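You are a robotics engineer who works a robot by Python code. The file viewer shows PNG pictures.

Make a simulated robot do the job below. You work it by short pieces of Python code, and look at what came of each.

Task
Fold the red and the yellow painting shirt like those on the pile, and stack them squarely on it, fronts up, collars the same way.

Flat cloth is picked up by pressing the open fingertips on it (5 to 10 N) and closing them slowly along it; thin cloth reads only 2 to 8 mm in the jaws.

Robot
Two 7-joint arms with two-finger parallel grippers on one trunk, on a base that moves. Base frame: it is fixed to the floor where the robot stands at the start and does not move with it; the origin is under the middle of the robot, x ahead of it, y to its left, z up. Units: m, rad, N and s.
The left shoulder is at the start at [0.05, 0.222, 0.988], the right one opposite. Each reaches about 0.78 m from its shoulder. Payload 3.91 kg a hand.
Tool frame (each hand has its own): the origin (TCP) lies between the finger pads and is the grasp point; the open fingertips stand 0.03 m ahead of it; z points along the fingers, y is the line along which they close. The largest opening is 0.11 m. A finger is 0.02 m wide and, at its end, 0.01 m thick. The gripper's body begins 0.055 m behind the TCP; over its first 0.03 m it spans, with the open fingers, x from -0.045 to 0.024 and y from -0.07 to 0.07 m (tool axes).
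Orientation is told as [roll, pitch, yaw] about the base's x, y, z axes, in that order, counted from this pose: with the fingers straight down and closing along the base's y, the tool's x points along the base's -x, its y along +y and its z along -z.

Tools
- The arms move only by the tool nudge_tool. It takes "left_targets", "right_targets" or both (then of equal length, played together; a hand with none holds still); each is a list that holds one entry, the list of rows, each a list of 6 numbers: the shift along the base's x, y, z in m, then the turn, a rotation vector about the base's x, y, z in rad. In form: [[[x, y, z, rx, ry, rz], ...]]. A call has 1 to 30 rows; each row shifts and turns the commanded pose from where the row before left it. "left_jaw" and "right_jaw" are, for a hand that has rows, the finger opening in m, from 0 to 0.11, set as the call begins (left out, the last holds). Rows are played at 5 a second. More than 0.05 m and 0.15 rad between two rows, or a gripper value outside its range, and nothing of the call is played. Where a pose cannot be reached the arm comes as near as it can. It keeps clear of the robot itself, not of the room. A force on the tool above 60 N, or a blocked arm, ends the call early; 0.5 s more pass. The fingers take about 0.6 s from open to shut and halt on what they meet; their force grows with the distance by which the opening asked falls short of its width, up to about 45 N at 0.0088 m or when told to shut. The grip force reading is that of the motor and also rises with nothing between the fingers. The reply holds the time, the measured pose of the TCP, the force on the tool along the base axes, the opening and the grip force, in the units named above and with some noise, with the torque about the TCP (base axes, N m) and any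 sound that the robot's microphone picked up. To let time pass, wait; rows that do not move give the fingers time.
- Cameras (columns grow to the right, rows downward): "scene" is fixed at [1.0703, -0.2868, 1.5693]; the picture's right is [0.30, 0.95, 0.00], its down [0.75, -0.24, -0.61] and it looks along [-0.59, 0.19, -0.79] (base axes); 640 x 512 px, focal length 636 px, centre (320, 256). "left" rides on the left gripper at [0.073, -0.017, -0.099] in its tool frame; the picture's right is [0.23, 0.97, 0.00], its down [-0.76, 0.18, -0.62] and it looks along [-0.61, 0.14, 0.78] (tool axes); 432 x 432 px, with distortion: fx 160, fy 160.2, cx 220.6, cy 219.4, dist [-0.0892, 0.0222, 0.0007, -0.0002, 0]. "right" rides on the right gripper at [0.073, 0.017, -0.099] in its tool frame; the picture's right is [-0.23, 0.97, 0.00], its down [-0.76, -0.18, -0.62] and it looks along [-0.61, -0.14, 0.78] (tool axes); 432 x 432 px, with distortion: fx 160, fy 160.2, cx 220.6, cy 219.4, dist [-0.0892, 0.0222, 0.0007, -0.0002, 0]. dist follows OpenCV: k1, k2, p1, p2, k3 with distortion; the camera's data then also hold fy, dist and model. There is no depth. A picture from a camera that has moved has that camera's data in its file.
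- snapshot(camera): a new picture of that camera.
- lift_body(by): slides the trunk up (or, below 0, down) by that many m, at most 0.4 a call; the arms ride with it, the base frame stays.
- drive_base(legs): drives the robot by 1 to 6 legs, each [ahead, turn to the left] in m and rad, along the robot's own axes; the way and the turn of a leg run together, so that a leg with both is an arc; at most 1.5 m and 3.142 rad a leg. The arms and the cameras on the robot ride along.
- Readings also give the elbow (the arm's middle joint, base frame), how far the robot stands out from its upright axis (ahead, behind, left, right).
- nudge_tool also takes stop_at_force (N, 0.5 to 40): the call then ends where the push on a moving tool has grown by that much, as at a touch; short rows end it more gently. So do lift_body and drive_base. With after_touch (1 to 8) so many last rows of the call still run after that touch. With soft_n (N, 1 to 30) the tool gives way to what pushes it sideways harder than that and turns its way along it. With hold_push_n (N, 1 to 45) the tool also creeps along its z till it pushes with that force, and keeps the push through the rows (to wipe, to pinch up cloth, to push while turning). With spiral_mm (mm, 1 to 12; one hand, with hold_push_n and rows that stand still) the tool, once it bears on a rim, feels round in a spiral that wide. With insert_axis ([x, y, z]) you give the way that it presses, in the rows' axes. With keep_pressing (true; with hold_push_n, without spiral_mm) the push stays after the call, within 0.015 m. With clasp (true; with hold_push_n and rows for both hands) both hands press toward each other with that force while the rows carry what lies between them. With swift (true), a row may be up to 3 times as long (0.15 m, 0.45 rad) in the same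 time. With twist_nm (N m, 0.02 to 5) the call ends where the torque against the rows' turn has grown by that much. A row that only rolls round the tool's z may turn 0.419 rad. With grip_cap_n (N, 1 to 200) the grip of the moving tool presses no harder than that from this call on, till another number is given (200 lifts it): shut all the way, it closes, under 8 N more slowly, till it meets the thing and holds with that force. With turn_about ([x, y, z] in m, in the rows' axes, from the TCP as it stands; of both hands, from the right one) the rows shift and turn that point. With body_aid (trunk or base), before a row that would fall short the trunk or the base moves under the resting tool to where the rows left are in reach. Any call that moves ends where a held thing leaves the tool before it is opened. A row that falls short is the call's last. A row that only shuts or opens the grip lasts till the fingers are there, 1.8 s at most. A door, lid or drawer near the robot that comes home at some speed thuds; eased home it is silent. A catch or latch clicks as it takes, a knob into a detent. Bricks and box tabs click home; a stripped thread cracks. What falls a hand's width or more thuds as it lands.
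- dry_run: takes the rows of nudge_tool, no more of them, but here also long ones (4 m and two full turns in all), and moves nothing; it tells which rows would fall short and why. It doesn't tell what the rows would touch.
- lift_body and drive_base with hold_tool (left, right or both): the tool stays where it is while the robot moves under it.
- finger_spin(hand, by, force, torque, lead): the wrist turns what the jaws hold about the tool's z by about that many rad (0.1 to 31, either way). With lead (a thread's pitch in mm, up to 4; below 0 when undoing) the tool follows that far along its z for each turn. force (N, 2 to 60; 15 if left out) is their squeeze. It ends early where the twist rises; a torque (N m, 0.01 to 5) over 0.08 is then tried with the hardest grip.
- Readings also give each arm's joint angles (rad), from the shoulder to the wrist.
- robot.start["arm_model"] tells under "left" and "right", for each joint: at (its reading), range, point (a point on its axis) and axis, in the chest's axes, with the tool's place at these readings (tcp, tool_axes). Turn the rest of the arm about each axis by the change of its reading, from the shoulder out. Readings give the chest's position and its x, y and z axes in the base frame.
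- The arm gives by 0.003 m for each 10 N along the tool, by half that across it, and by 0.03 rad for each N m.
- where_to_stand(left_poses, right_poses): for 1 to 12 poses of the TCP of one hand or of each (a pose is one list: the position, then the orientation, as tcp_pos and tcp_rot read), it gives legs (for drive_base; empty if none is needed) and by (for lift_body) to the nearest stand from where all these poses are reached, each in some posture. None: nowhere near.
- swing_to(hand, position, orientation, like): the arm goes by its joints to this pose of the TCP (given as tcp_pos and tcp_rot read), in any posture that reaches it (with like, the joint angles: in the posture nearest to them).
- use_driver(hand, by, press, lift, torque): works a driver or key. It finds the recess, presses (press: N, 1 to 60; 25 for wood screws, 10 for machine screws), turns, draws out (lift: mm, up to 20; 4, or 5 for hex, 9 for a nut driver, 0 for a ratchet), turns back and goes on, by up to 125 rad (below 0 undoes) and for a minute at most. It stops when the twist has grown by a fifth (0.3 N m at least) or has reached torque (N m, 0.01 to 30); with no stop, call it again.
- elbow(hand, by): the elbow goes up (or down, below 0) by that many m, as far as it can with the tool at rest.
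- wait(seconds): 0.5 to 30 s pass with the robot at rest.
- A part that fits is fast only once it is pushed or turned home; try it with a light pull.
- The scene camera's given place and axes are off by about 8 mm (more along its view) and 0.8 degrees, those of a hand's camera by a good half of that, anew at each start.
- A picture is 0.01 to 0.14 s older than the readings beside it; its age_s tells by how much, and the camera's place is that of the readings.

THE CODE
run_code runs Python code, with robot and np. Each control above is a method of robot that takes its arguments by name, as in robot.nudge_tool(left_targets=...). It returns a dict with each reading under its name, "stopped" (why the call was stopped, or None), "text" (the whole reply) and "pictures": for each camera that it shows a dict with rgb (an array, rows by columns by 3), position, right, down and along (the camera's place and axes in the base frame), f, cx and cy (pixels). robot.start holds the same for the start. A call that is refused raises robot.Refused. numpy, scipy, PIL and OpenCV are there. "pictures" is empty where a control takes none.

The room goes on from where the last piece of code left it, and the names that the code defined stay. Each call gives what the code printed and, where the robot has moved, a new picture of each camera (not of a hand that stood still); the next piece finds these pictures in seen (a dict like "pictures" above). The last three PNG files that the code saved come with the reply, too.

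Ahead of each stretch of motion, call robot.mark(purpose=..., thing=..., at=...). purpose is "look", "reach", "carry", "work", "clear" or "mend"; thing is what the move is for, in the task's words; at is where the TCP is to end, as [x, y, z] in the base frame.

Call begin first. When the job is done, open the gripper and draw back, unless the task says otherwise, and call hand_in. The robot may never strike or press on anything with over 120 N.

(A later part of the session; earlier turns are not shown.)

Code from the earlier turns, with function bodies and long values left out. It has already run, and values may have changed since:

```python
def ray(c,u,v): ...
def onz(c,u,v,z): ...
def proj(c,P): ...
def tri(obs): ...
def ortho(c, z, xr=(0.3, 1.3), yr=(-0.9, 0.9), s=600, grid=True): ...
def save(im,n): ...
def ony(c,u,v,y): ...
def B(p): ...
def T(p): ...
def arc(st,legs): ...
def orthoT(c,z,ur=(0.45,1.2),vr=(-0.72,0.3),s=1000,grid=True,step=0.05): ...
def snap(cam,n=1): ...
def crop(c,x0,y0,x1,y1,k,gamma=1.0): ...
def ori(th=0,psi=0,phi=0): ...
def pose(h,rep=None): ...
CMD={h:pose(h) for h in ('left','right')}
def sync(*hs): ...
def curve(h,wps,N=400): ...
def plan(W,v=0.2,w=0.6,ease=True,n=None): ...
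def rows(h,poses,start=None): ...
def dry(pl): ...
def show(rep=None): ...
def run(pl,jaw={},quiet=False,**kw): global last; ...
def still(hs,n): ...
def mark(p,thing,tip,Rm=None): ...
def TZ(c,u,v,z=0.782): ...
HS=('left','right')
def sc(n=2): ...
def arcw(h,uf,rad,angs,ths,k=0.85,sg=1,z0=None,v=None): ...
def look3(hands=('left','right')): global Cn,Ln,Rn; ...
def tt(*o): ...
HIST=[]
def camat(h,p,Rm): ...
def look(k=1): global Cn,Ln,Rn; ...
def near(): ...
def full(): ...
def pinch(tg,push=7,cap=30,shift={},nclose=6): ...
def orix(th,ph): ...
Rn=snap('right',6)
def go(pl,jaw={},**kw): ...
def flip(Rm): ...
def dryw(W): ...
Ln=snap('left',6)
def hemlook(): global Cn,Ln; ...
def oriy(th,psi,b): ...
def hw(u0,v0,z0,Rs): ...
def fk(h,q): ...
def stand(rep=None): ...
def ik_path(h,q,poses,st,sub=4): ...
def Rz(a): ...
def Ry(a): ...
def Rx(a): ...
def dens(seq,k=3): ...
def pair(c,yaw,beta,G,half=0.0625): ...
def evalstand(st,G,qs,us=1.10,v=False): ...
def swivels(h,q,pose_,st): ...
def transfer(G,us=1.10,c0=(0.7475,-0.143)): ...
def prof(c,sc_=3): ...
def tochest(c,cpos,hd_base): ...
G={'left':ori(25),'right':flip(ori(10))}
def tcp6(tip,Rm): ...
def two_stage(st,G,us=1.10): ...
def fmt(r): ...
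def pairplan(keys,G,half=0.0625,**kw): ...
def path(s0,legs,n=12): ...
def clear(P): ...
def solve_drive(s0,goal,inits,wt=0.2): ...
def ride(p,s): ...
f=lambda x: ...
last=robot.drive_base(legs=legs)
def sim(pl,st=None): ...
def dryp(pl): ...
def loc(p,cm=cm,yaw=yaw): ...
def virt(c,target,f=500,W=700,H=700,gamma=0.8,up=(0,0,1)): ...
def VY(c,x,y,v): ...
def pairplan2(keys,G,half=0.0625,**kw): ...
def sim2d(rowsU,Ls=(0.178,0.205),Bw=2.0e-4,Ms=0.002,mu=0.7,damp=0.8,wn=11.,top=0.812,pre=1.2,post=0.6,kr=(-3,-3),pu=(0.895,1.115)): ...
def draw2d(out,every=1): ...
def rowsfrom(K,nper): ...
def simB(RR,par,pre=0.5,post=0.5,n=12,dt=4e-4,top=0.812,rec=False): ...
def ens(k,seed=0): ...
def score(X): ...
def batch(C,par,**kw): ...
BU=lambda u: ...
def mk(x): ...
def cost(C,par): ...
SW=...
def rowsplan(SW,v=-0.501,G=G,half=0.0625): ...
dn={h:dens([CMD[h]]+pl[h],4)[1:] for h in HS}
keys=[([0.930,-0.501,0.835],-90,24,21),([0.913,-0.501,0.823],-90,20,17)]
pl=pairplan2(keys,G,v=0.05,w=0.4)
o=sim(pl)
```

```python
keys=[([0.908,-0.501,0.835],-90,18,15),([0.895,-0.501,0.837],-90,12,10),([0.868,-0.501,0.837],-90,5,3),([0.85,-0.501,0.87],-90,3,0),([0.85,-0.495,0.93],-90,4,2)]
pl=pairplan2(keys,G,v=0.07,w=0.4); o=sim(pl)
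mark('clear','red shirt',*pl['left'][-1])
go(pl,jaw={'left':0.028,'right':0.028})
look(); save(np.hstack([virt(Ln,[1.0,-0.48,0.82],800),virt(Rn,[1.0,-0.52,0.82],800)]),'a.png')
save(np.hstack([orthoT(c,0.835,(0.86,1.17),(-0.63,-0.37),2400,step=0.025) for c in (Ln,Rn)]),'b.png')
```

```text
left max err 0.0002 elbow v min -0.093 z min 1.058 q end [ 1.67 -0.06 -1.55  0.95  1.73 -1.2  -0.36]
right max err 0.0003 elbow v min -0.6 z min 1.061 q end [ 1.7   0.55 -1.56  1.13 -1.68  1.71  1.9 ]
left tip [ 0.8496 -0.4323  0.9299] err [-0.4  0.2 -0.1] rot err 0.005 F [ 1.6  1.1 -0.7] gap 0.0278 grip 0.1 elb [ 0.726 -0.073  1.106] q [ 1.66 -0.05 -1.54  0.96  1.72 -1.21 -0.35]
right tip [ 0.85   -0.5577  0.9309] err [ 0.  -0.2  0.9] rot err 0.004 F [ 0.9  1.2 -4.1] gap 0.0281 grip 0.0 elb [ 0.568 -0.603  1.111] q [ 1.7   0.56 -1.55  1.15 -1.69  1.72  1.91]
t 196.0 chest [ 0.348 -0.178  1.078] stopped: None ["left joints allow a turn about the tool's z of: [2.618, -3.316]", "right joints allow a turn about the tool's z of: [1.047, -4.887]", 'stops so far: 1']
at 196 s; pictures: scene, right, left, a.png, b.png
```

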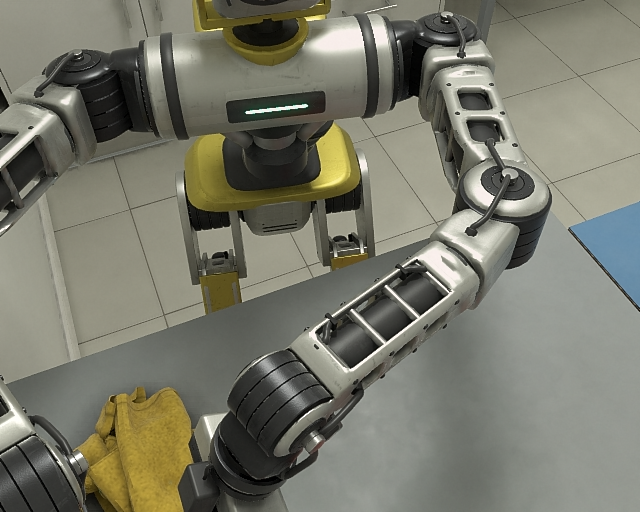

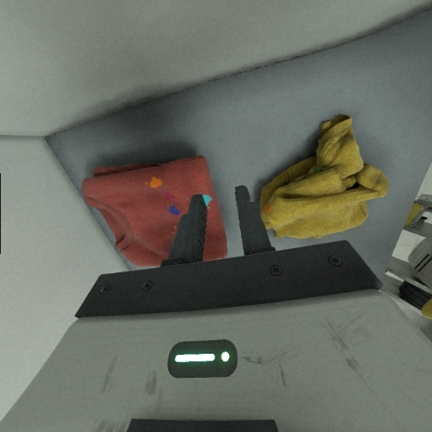

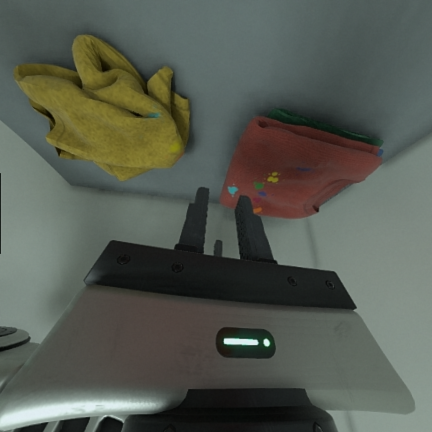

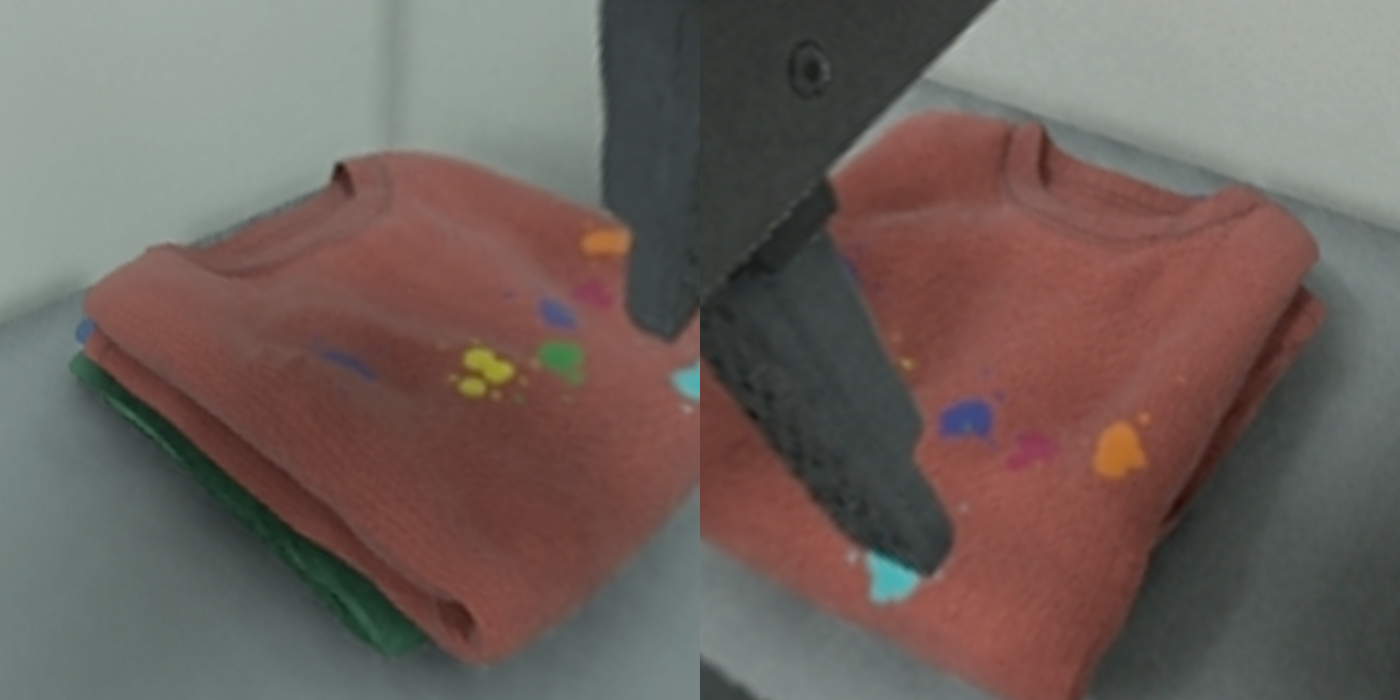

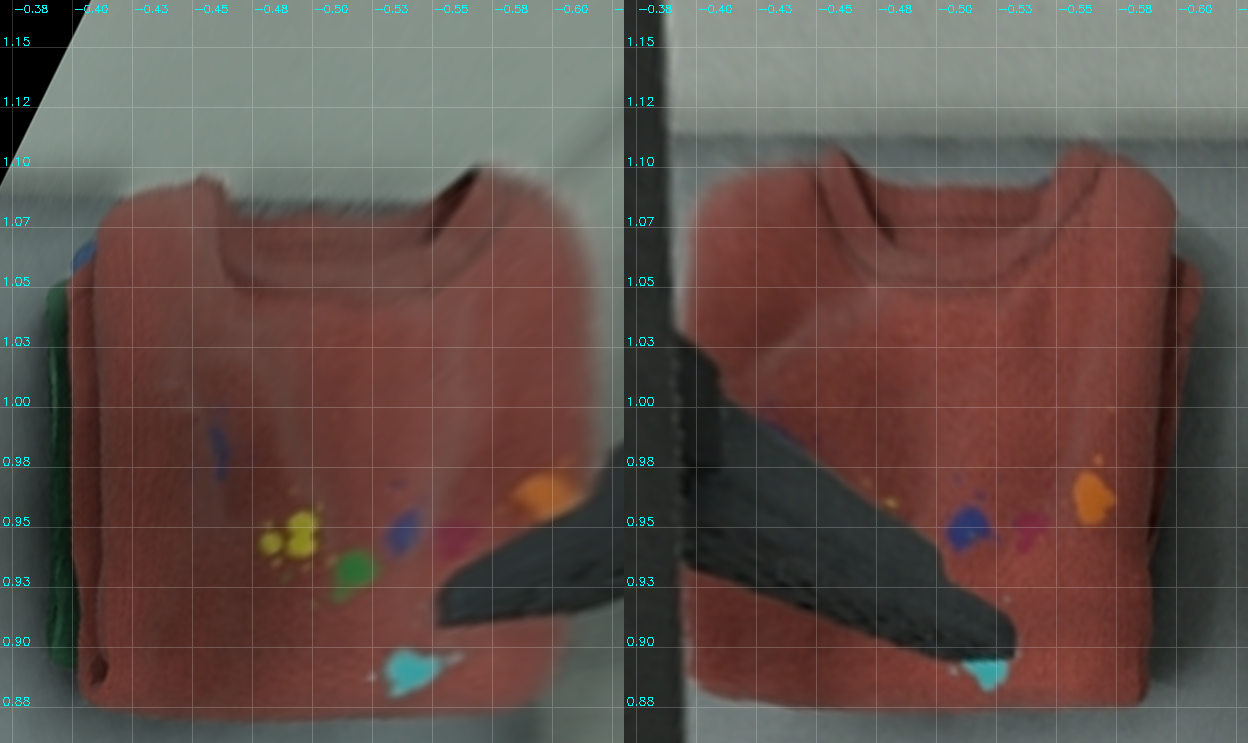

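```python
L3=snap('left',6);R3=snap('right',6)
save(np.hstack([crop(L3,215,95,395,235,5,0.7),crop(R3,70,140,250,280,5,0.7)]),'a.png')
```

```text
at 196 s; pictures: a.png
```

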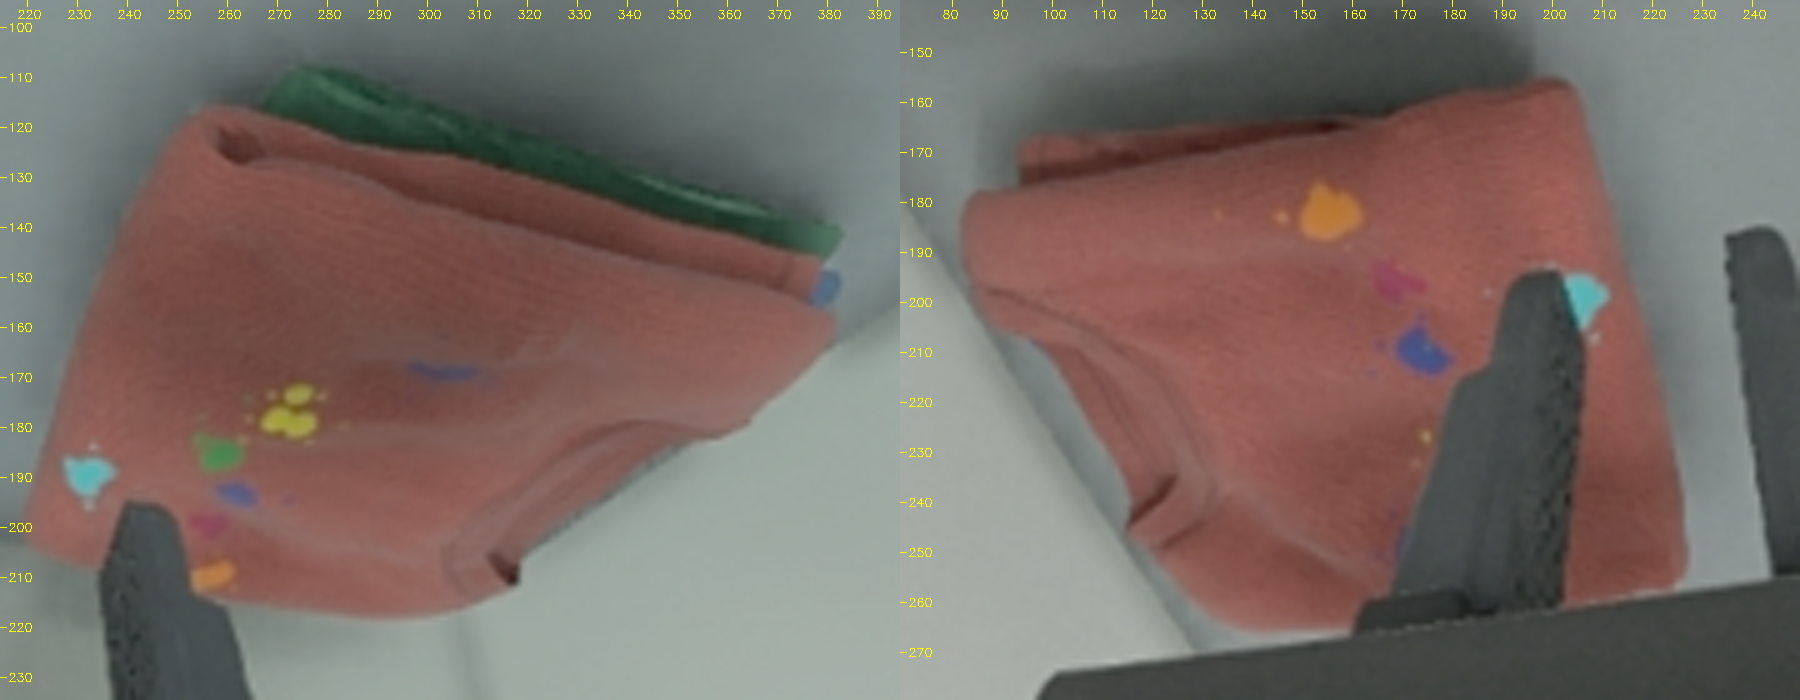

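```python
for nm,a,b in [('orange',(257,209.5),(155.5,182.5)),('blue',(262,193),(174,210.5)),('pink',(256,199),(169,196)),('cyan',(232,189),(206,199)),('collarR',(318,211.5),(89,204)),('collarL',(362,181),(116,245)),('neck',(312,195),(128,220)),('nearL',(251,119),(226,254)),('nearR',(221,204),(203,158))]:
    print(nm,tt((L3,*a),(R3,*b)))
print('green near',VY(L3,269,114,-0.408),'green far',VY(L3,383,141,-0.405),'blue far',VY(L3,382,150,-0.408),'red hem',VY(L3,378,147,-0.406),'red sh',VY(L3,381,158,-0.412),'red near',VY(L3,252,118,-0.408))
```

```text
orange (array([ 0.9504, -0.5683,  0.8534]), [0.0011, 0.0011])
blue (array([ 0.9399, -0.5192,  0.8499]), [0.0022, 0.0022])
pink (array([ 0.9396, -0.5432,  0.8473]), [0.0027, 0.0027])
cyan (array([ 0.8869, -0.526 ,  0.8458]), [0.001, 0.001])
collarR (array([ 1.0924, -0.5589,  0.8427]), [0.0022, 0.0022])
collarL (array([ 1.104 , -0.461 ,  0.8322]), [0.0016, 0.0016])
neck (array([ 1.0393, -0.5132,  0.8388]), [0.001, 0.001])
nearL (array([ 0.8788, -0.4078,  0.8374]), [0.0034, 0.0034])
nearR (array([ 0.8778, -0.5838,  0.842 ]), [0.0009, 0.0009])
green near [ 0.9   -0.408  0.816] green far [ 1.09  -0.405  0.802] blue far [ 1.08  -0.408  0.821] red hem [ 1.07  -0.406  0.821] red sh [ 1.076 -0.412  0.834] red near [ 0.877 -0.408  0.834]
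at 196 s; pictures: none, as the robot has not moved
```

```python
keys=[([0.853,-0.499,0.85],-90,2,-1),([0.858,-0.499,0.812],-90,0,-2),([0.872,-0.499,0.809],-90,0,-2),([0.889,-0.499,0.809],-90,0,-2)]
pl=pairplan2(keys[:2],G,v=0.14,w=0.4); o=sim(pl)
pl2=pairplan2(keys,G,v=0.1,w=0.4); o=sim(pl2); print(dryp(pl2))
mark('work','red shirt (square it on the pile)',*pl2['left'][-1])
go(pl,jaw={'left':0.004,'right':0.004},quiet=True)
pl=pairplan2(keys[2:],G,v=0.04,w=0.4)
go(pl)
look(); save(np.hstack([virt(Ln,[0.98,-0.46,0.82],600),virt(Rn,[0.98,-0.54,0.82],600)]),'a.png')
save(np.hstack([orthoT(c,0.835,(0.86,1.17),(-0.63,-0.37),2400,step=0.025) for c in (Ln,Rn)]),'b.png')
```

```text
left max err 0.0002 elbow v min -0.093 z min 1.041 q end [ 1.44 -0.12 -1.6   0.78  1.69 -1.08 -0.5 ]
right max err 0.0002 elbow v min -0.603 z min 1.058 q end [ 1.5   0.48 -1.62  0.99 -1.74  1.55  1.86]
left max err 0.0001 elbow v min -0.129 z min 1.039 q end [ 1.43 -0.26 -1.55  0.42  1.75 -1.13 -0.74]
right max err 0.0003 elbow v min -0.603 z min 1.055 q end [ 1.49  0.32 -1.61  0.69 -1.73  1.53  1.72]
every row is in reach
left tip [ 0.8888 -0.4353  0.8083] err [-0.2  1.2 -0.7] rot err 0.003 F [0.9 1.1 0.5] gap 0.0034 grip 0.1 elb [ 0.7   -0.126  1.038] q [ 1.43 -0.25 -1.54  0.44  1.73 -1.13 -0.73]
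right tip [ 0.8886 -0.5611  0.8095] err [-0.4  0.4  0.5] rot err 0.006 F [-2.4  1.  -0.6] gap 0.0044 grip 0.0 elb [ 0.609 -0.545  1.054] q [ 1.49  0.32 -1.61  0.7  -1.74  1.53  1.73]
t 199.5 chest [ 0.348 -0.178  1.078] stopped: None ["left joints allow a turn about the tool's z of: [2.269, -3.665]", "right joints allow a turn about the tool's z of: [1.222, -4.712]", 'stops so far: 1']
at 200 s; pictures: scene, right, left, a.png, b.png
```

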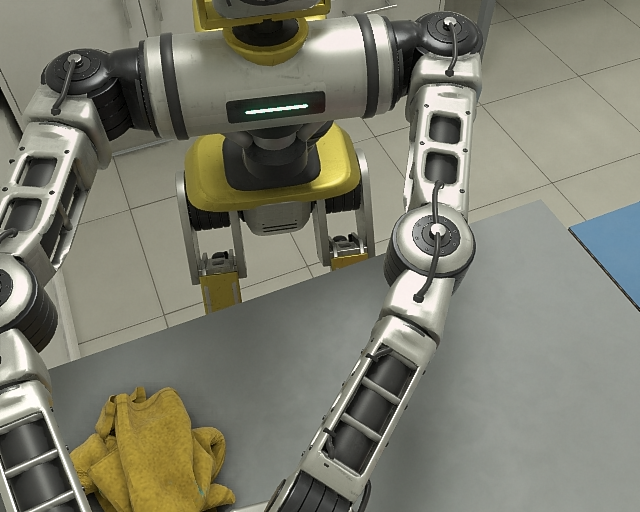

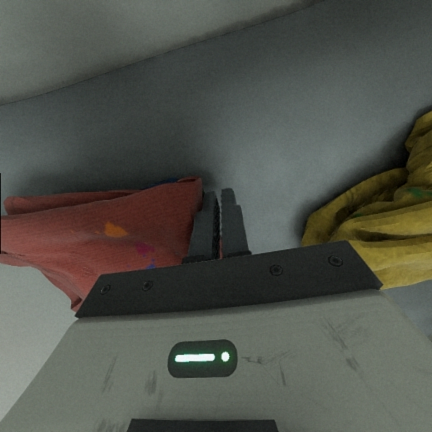

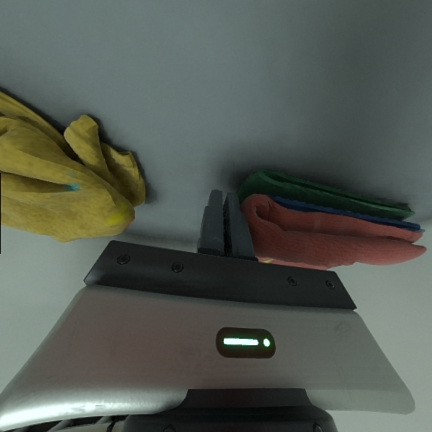

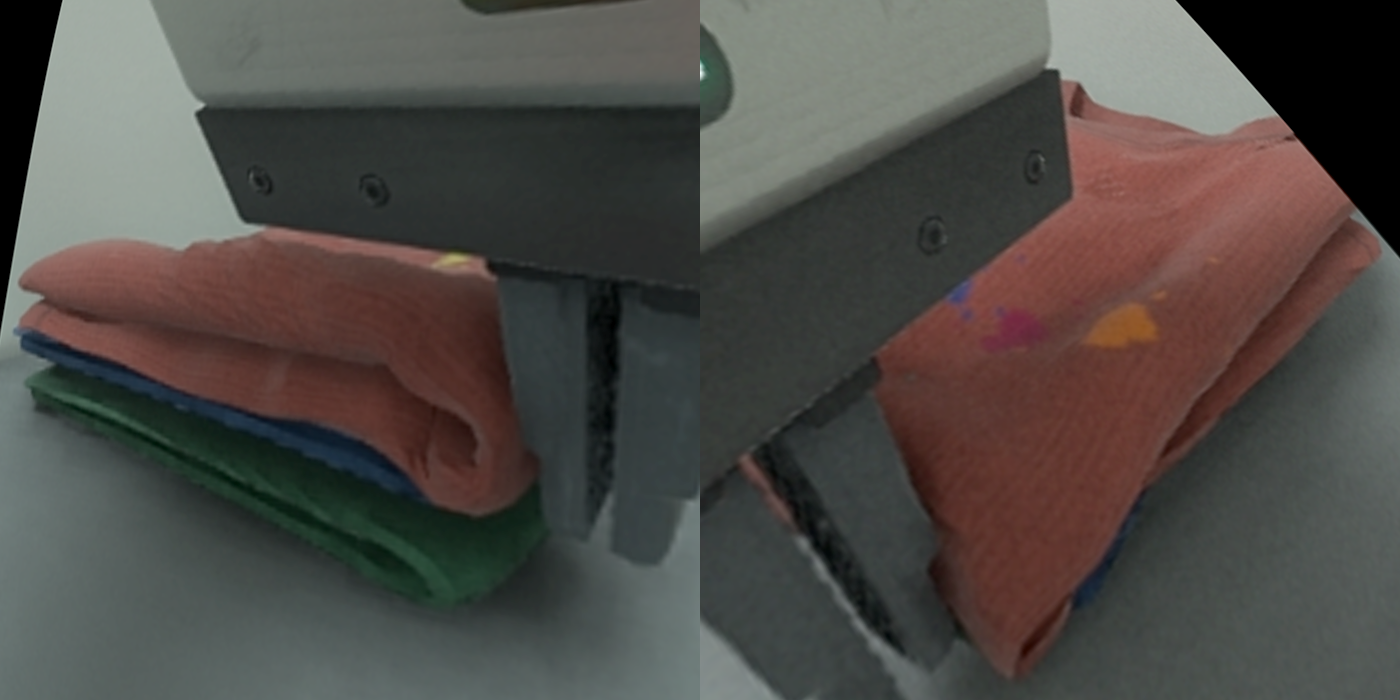

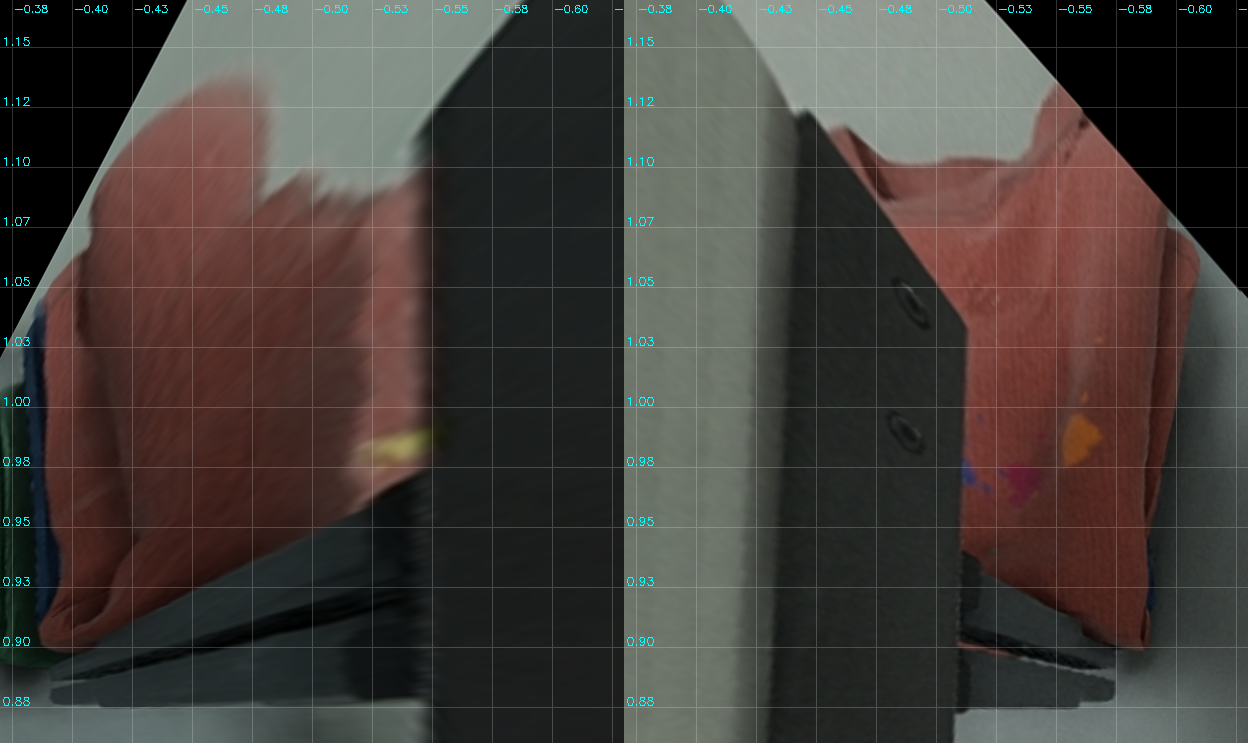

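```python
C6=sc(6)
save(crop(HIST[-10][0] if False else robot.start['pictures']['scene'],30,370,250,512,7,0.8),'a.png')
tgt=[0.69,-0.50,0.81]
print(len(HIST))
for i,(c,l,r) in enumerate(HIST[-14:]): print(i-14,T(l['position']).round(2),T(r['position']).round(2))
save(np.hstack([virt(L3,tgt,800,800,800,0.7,up=(1,0,0)),virt(R3,tgt,800,800,800,0.7,up=(1,0,0))]),'b.png')
```

```text
47
-14 [ 0.56 -0.15  0.92] [ 0.86 -0.14  0.98]
-13 [ 0.56 -0.15  0.92] [ 0.86 -0.14  0.98]
-12 [ 0.57 -0.15  0.88] [ 0.86 -0.15  0.93]
-11 [ 0.62 -0.19  1.17] [ 0.91 -0.26  1.22]
-10 [ 0.57 -0.3   1.17] [ 0.86 -0.4   1.22]
-9 [ 1.   -0.32  1.03] [ 0.95 -0.61  1.05]
-8 [ 0.96 -0.32  0.97] [ 0.91 -0.61  0.99]
-7 [ 0.9  -0.32  0.92] [ 0.88 -0.61  0.97]
-6 [ 0.88 -0.32  1.05] [ 0.87 -0.61  1.1 ]
-5 [ 0.88 -0.32  1.12] [ 0.86 -0.61  1.17]
-4 [ 0.89 -0.32  0.92] [ 0.88 -0.61  0.97]
-3 [ 0.86 -0.32  0.91] [ 0.85 -0.61  0.96]
-2 [ 0.83 -0.31  1.01] [ 0.83 -0.61  1.07]
-1 [ 0.87 -0.31  0.89] [ 0.88 -0.61  0.95]
at 200 s; pictures: a.png, b.png
```

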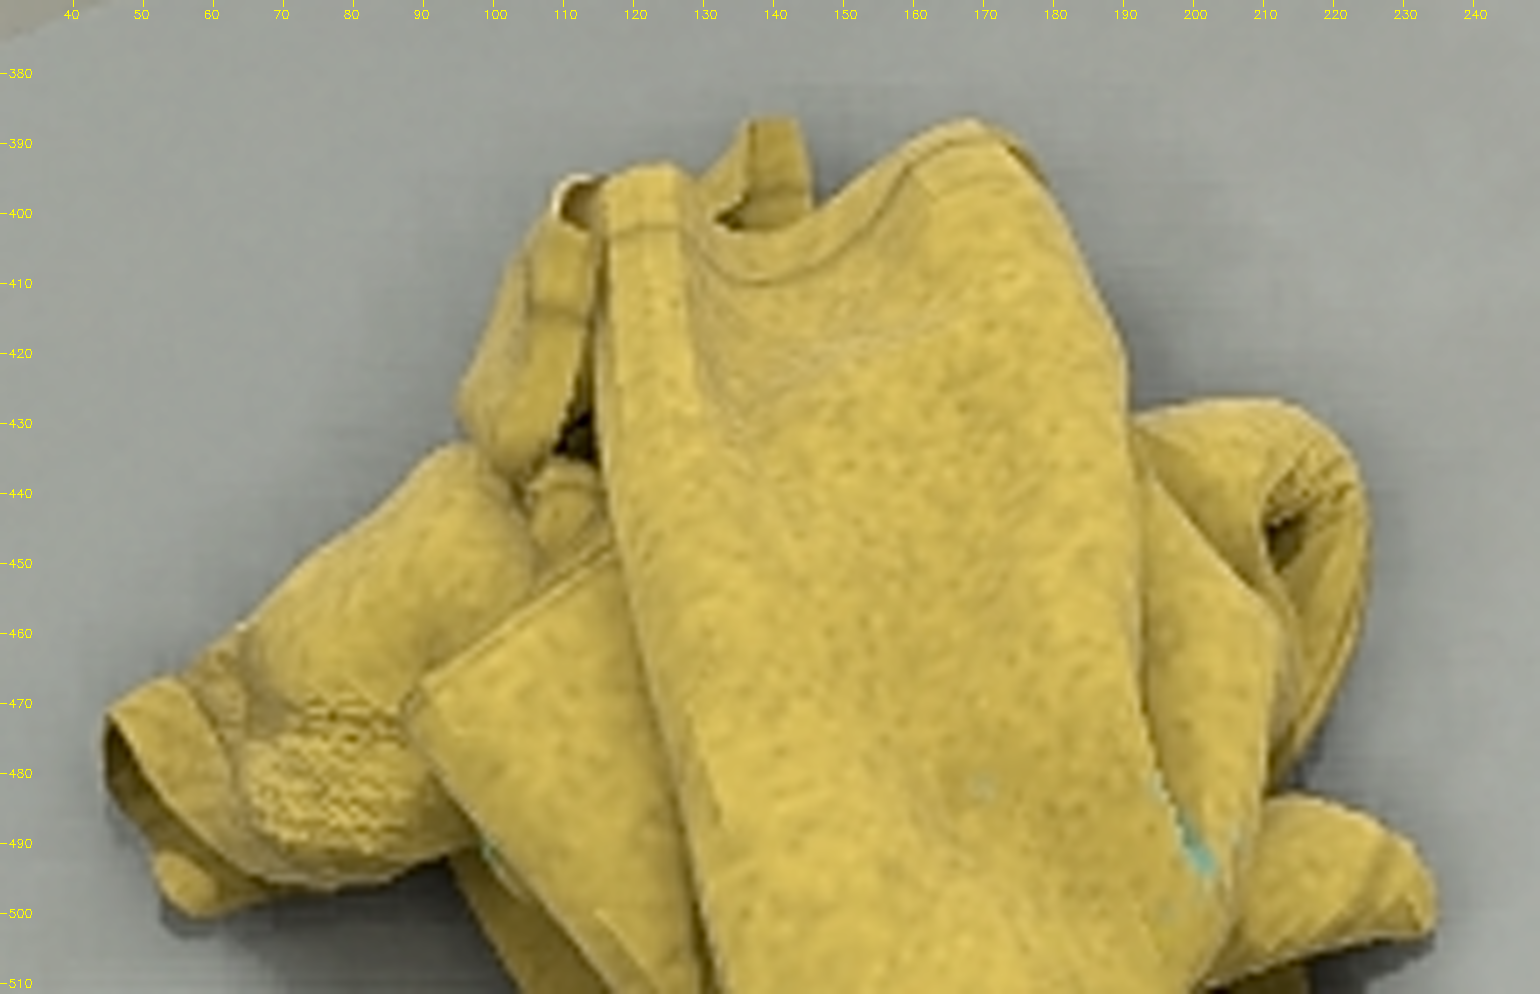

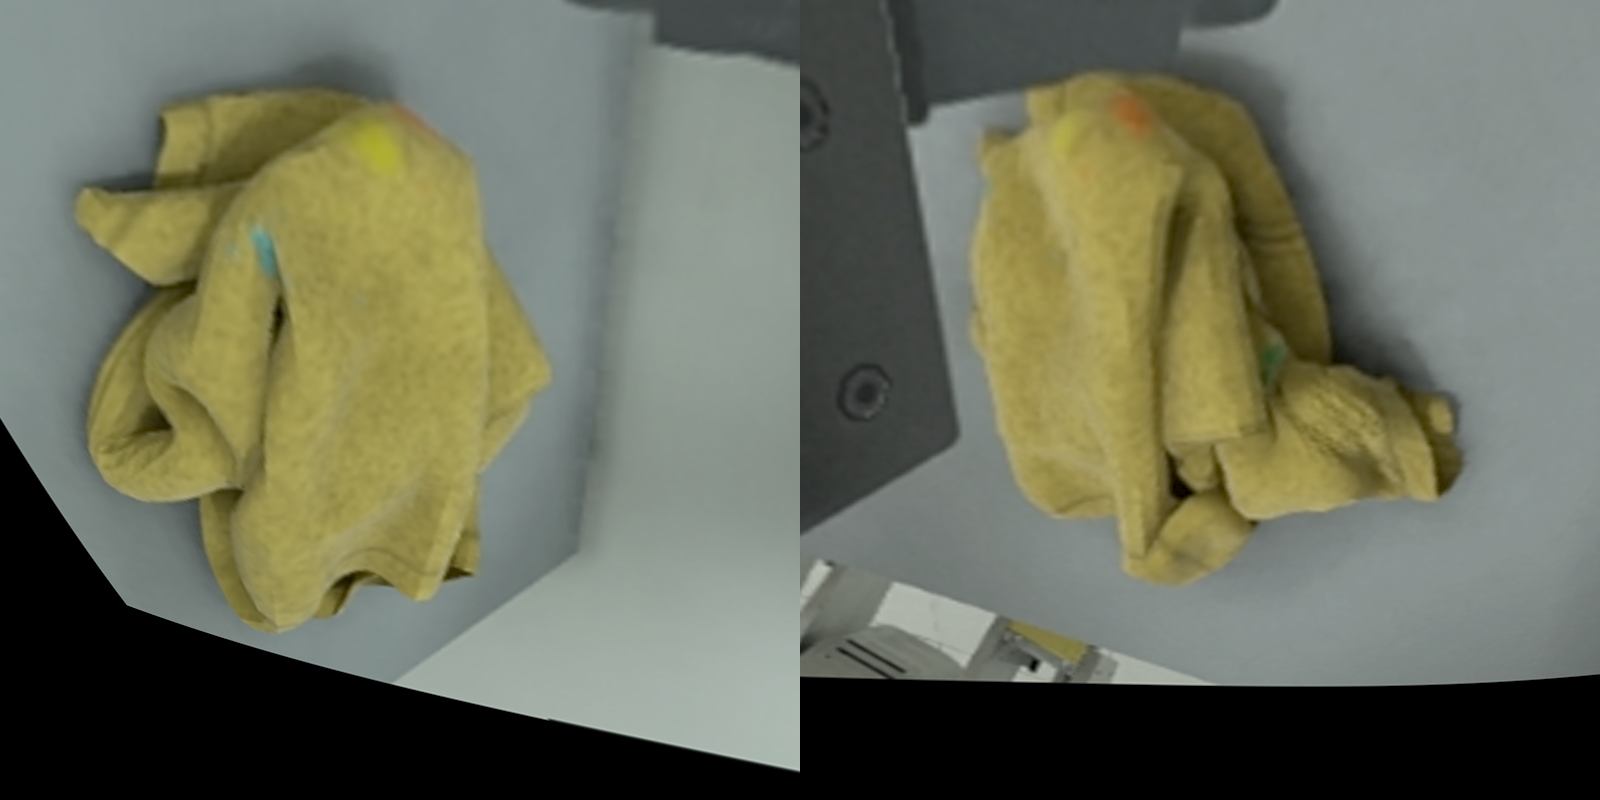

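```python
def vv(c,k=0.36,W=600):
    d=np.linalg.norm(T(c['position'])-tgt); return virt(c,tgt,W*d/k,W,W,0.7)
views=[HIST[-10][1],HIST[-12][1],HIST[-11][1],HIST[-1][1],HIST[-1][2],HIST[-3][2]]
ims=[vv(c,0.30) for c in views]
save(np.vstack([np.hstack(ims[:3]),np.hstack(ims[3:])]),'a.png')
for i,(c,l,r) in enumerate(HIST[:-14]): print(i,T(l['position']).round(2),T(r['position']).round(2))
save(crop(C6,60,370,250,512,8,0.8),'b.png')
```

```text
0 [0.85 0.23 0.93] [ 0.76 -0.13  0.92]
1 [0.85 0.23 0.93] [ 0.76 -0.13  0.92]
2 [0.91 0.23 0.94] [ 0.92 -0.13  0.91]
3 [0.79 0.23 0.89] [ 0.71 -0.14  0.83]
4 [0.78 0.23 0.87] [ 0.65 -0.14  0.82]
5 [0.78 0.23 0.87] [ 0.73 -0.14  0.83]
6 [0.77 0.23 0.89] [ 0.71 -0.14  0.82]
7 [0.72 0.23 0.98] [ 0.8  -0.12  0.91]
8 [0.72 0.23 0.98] [ 0.65 -0.12  0.91]
9 [0.66 0.23 0.93] [ 0.6  -0.09  0.93]
10 [0.66 0.23 0.91] [ 0.6  -0.09  0.91]
11 [0.81 0.23 0.93] [ 0.89 -0.09  0.96]
12 [0.81 0.23 0.96] [ 0.91 -0.09  0.97]
13 [0.72 0.15 0.92] [ 0.79 -0.47  1.03]
14 [0.73 0.15 0.9 ] [ 0.79 -0.47  1.03]
15 [ 0.72 -0.22  0.99] [ 0.79 -0.47  1.03]
16 [ 0.72 -0.23  0.93] [ 0.79 -0.47  1.03]
17 [ 0.72 -0.19  1.02] [ 0.79 -0.47  1.03]
18 [ 0.72 -0.02  1.07] [ 0.83 -0.16  0.93]
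19 [0.66 0.08 0.91] [ 0.76 -0.26  0.91]
20 [0.73 0.09 1.01] [ 0.76 -0.26  0.91]
21 [0.74 0.17 0.87] [ 0.76 -0.26  0.91]
22 [0.67 0.11 0.98] [ 0.76 -0.26  0.91]
23 [0.67 0.07 0.93] [ 0.76 -0.26  0.91]
24 [0.6  0.21 0.85] [ 0.76 -0.26  0.91]
25 [0.73 0.21 0.85] [ 0.76 -0.26  0.91]
26 [0.73 0.21 0.93] [ 0.76 -0.26  0.91]
27 [0.68 0.13 0.92] [ 0.76 -0.26  0.91]
28 [0.74 0.14 0.95] [ 0.78 -0.22  0.98]
29 [0.59 0.06 0.91] [0.88 0.06 0.95]
30 [0.59 0.06 0.88] [0.88 0.06 0.92]
31 [ 0.57 -0.3   0.93] [ 0.86 -0.36  0.95]
32 [ 0.56 -0.31  0.96] [ 0.86 -0.35  1.  ]
at 200 s; pictures: a.png, b.png
```

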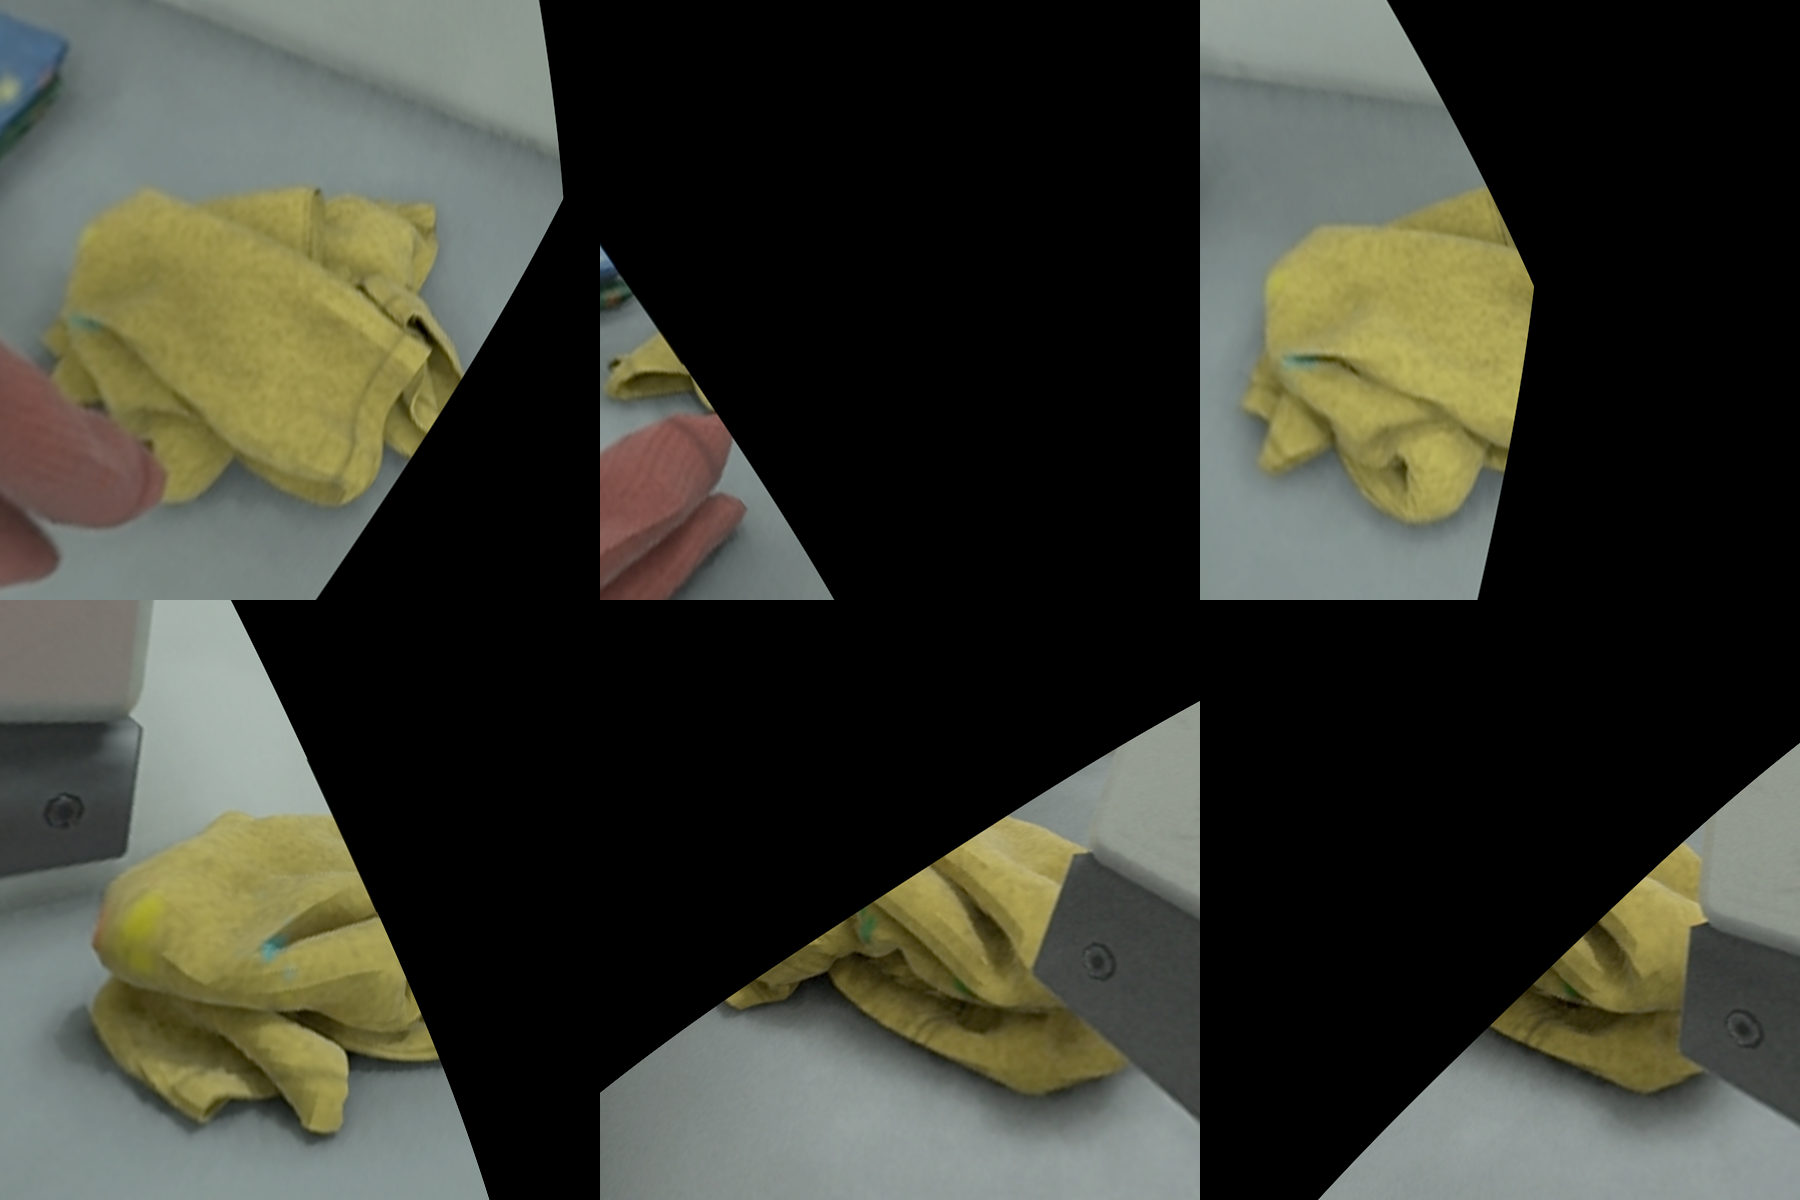

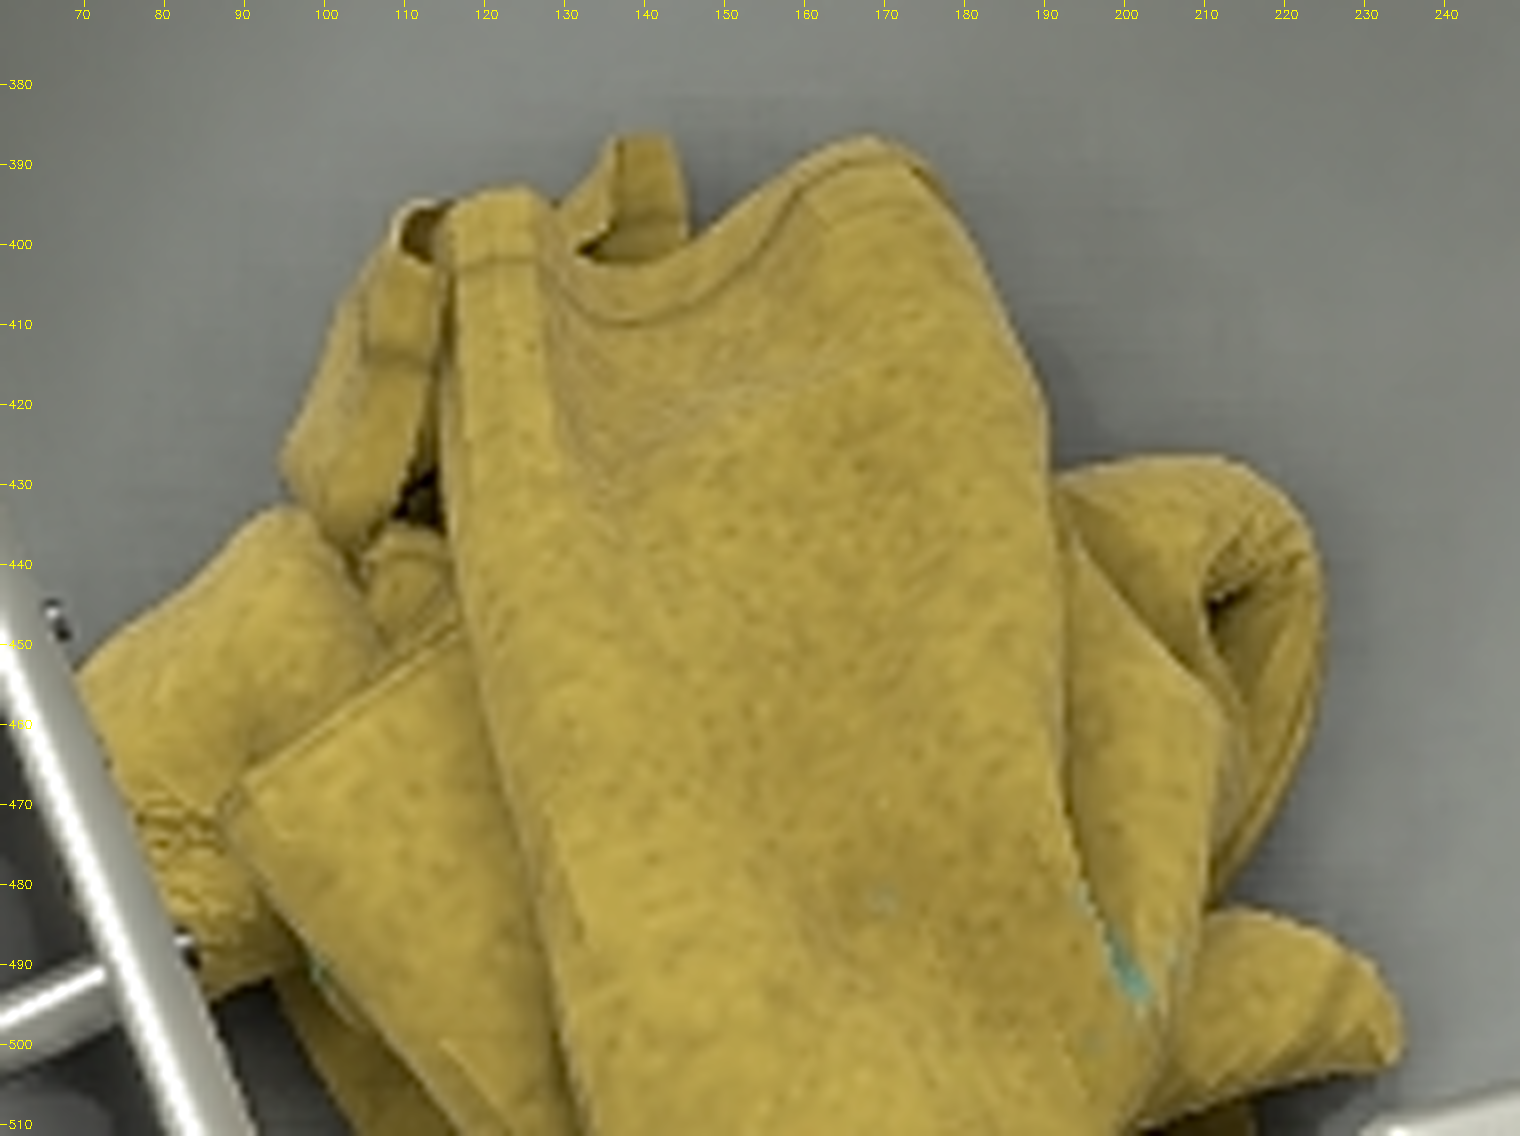

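```python
Lh=HIST[-10][1]; R13=HIST[13][2]; S0=HIST[-2][0]
save(np.vstack([np.hstack([crop(L3,10,30,200,190,5,0.7),crop(R3,245,100,432,260,5,0.7)]),np.hstack([crop(Lh,70,0,260,160,5,0.7),crop(R13,150,40,337,200,5,0.7)])]),'a.png')
```

```text
at 200 s; pictures: a.png
```

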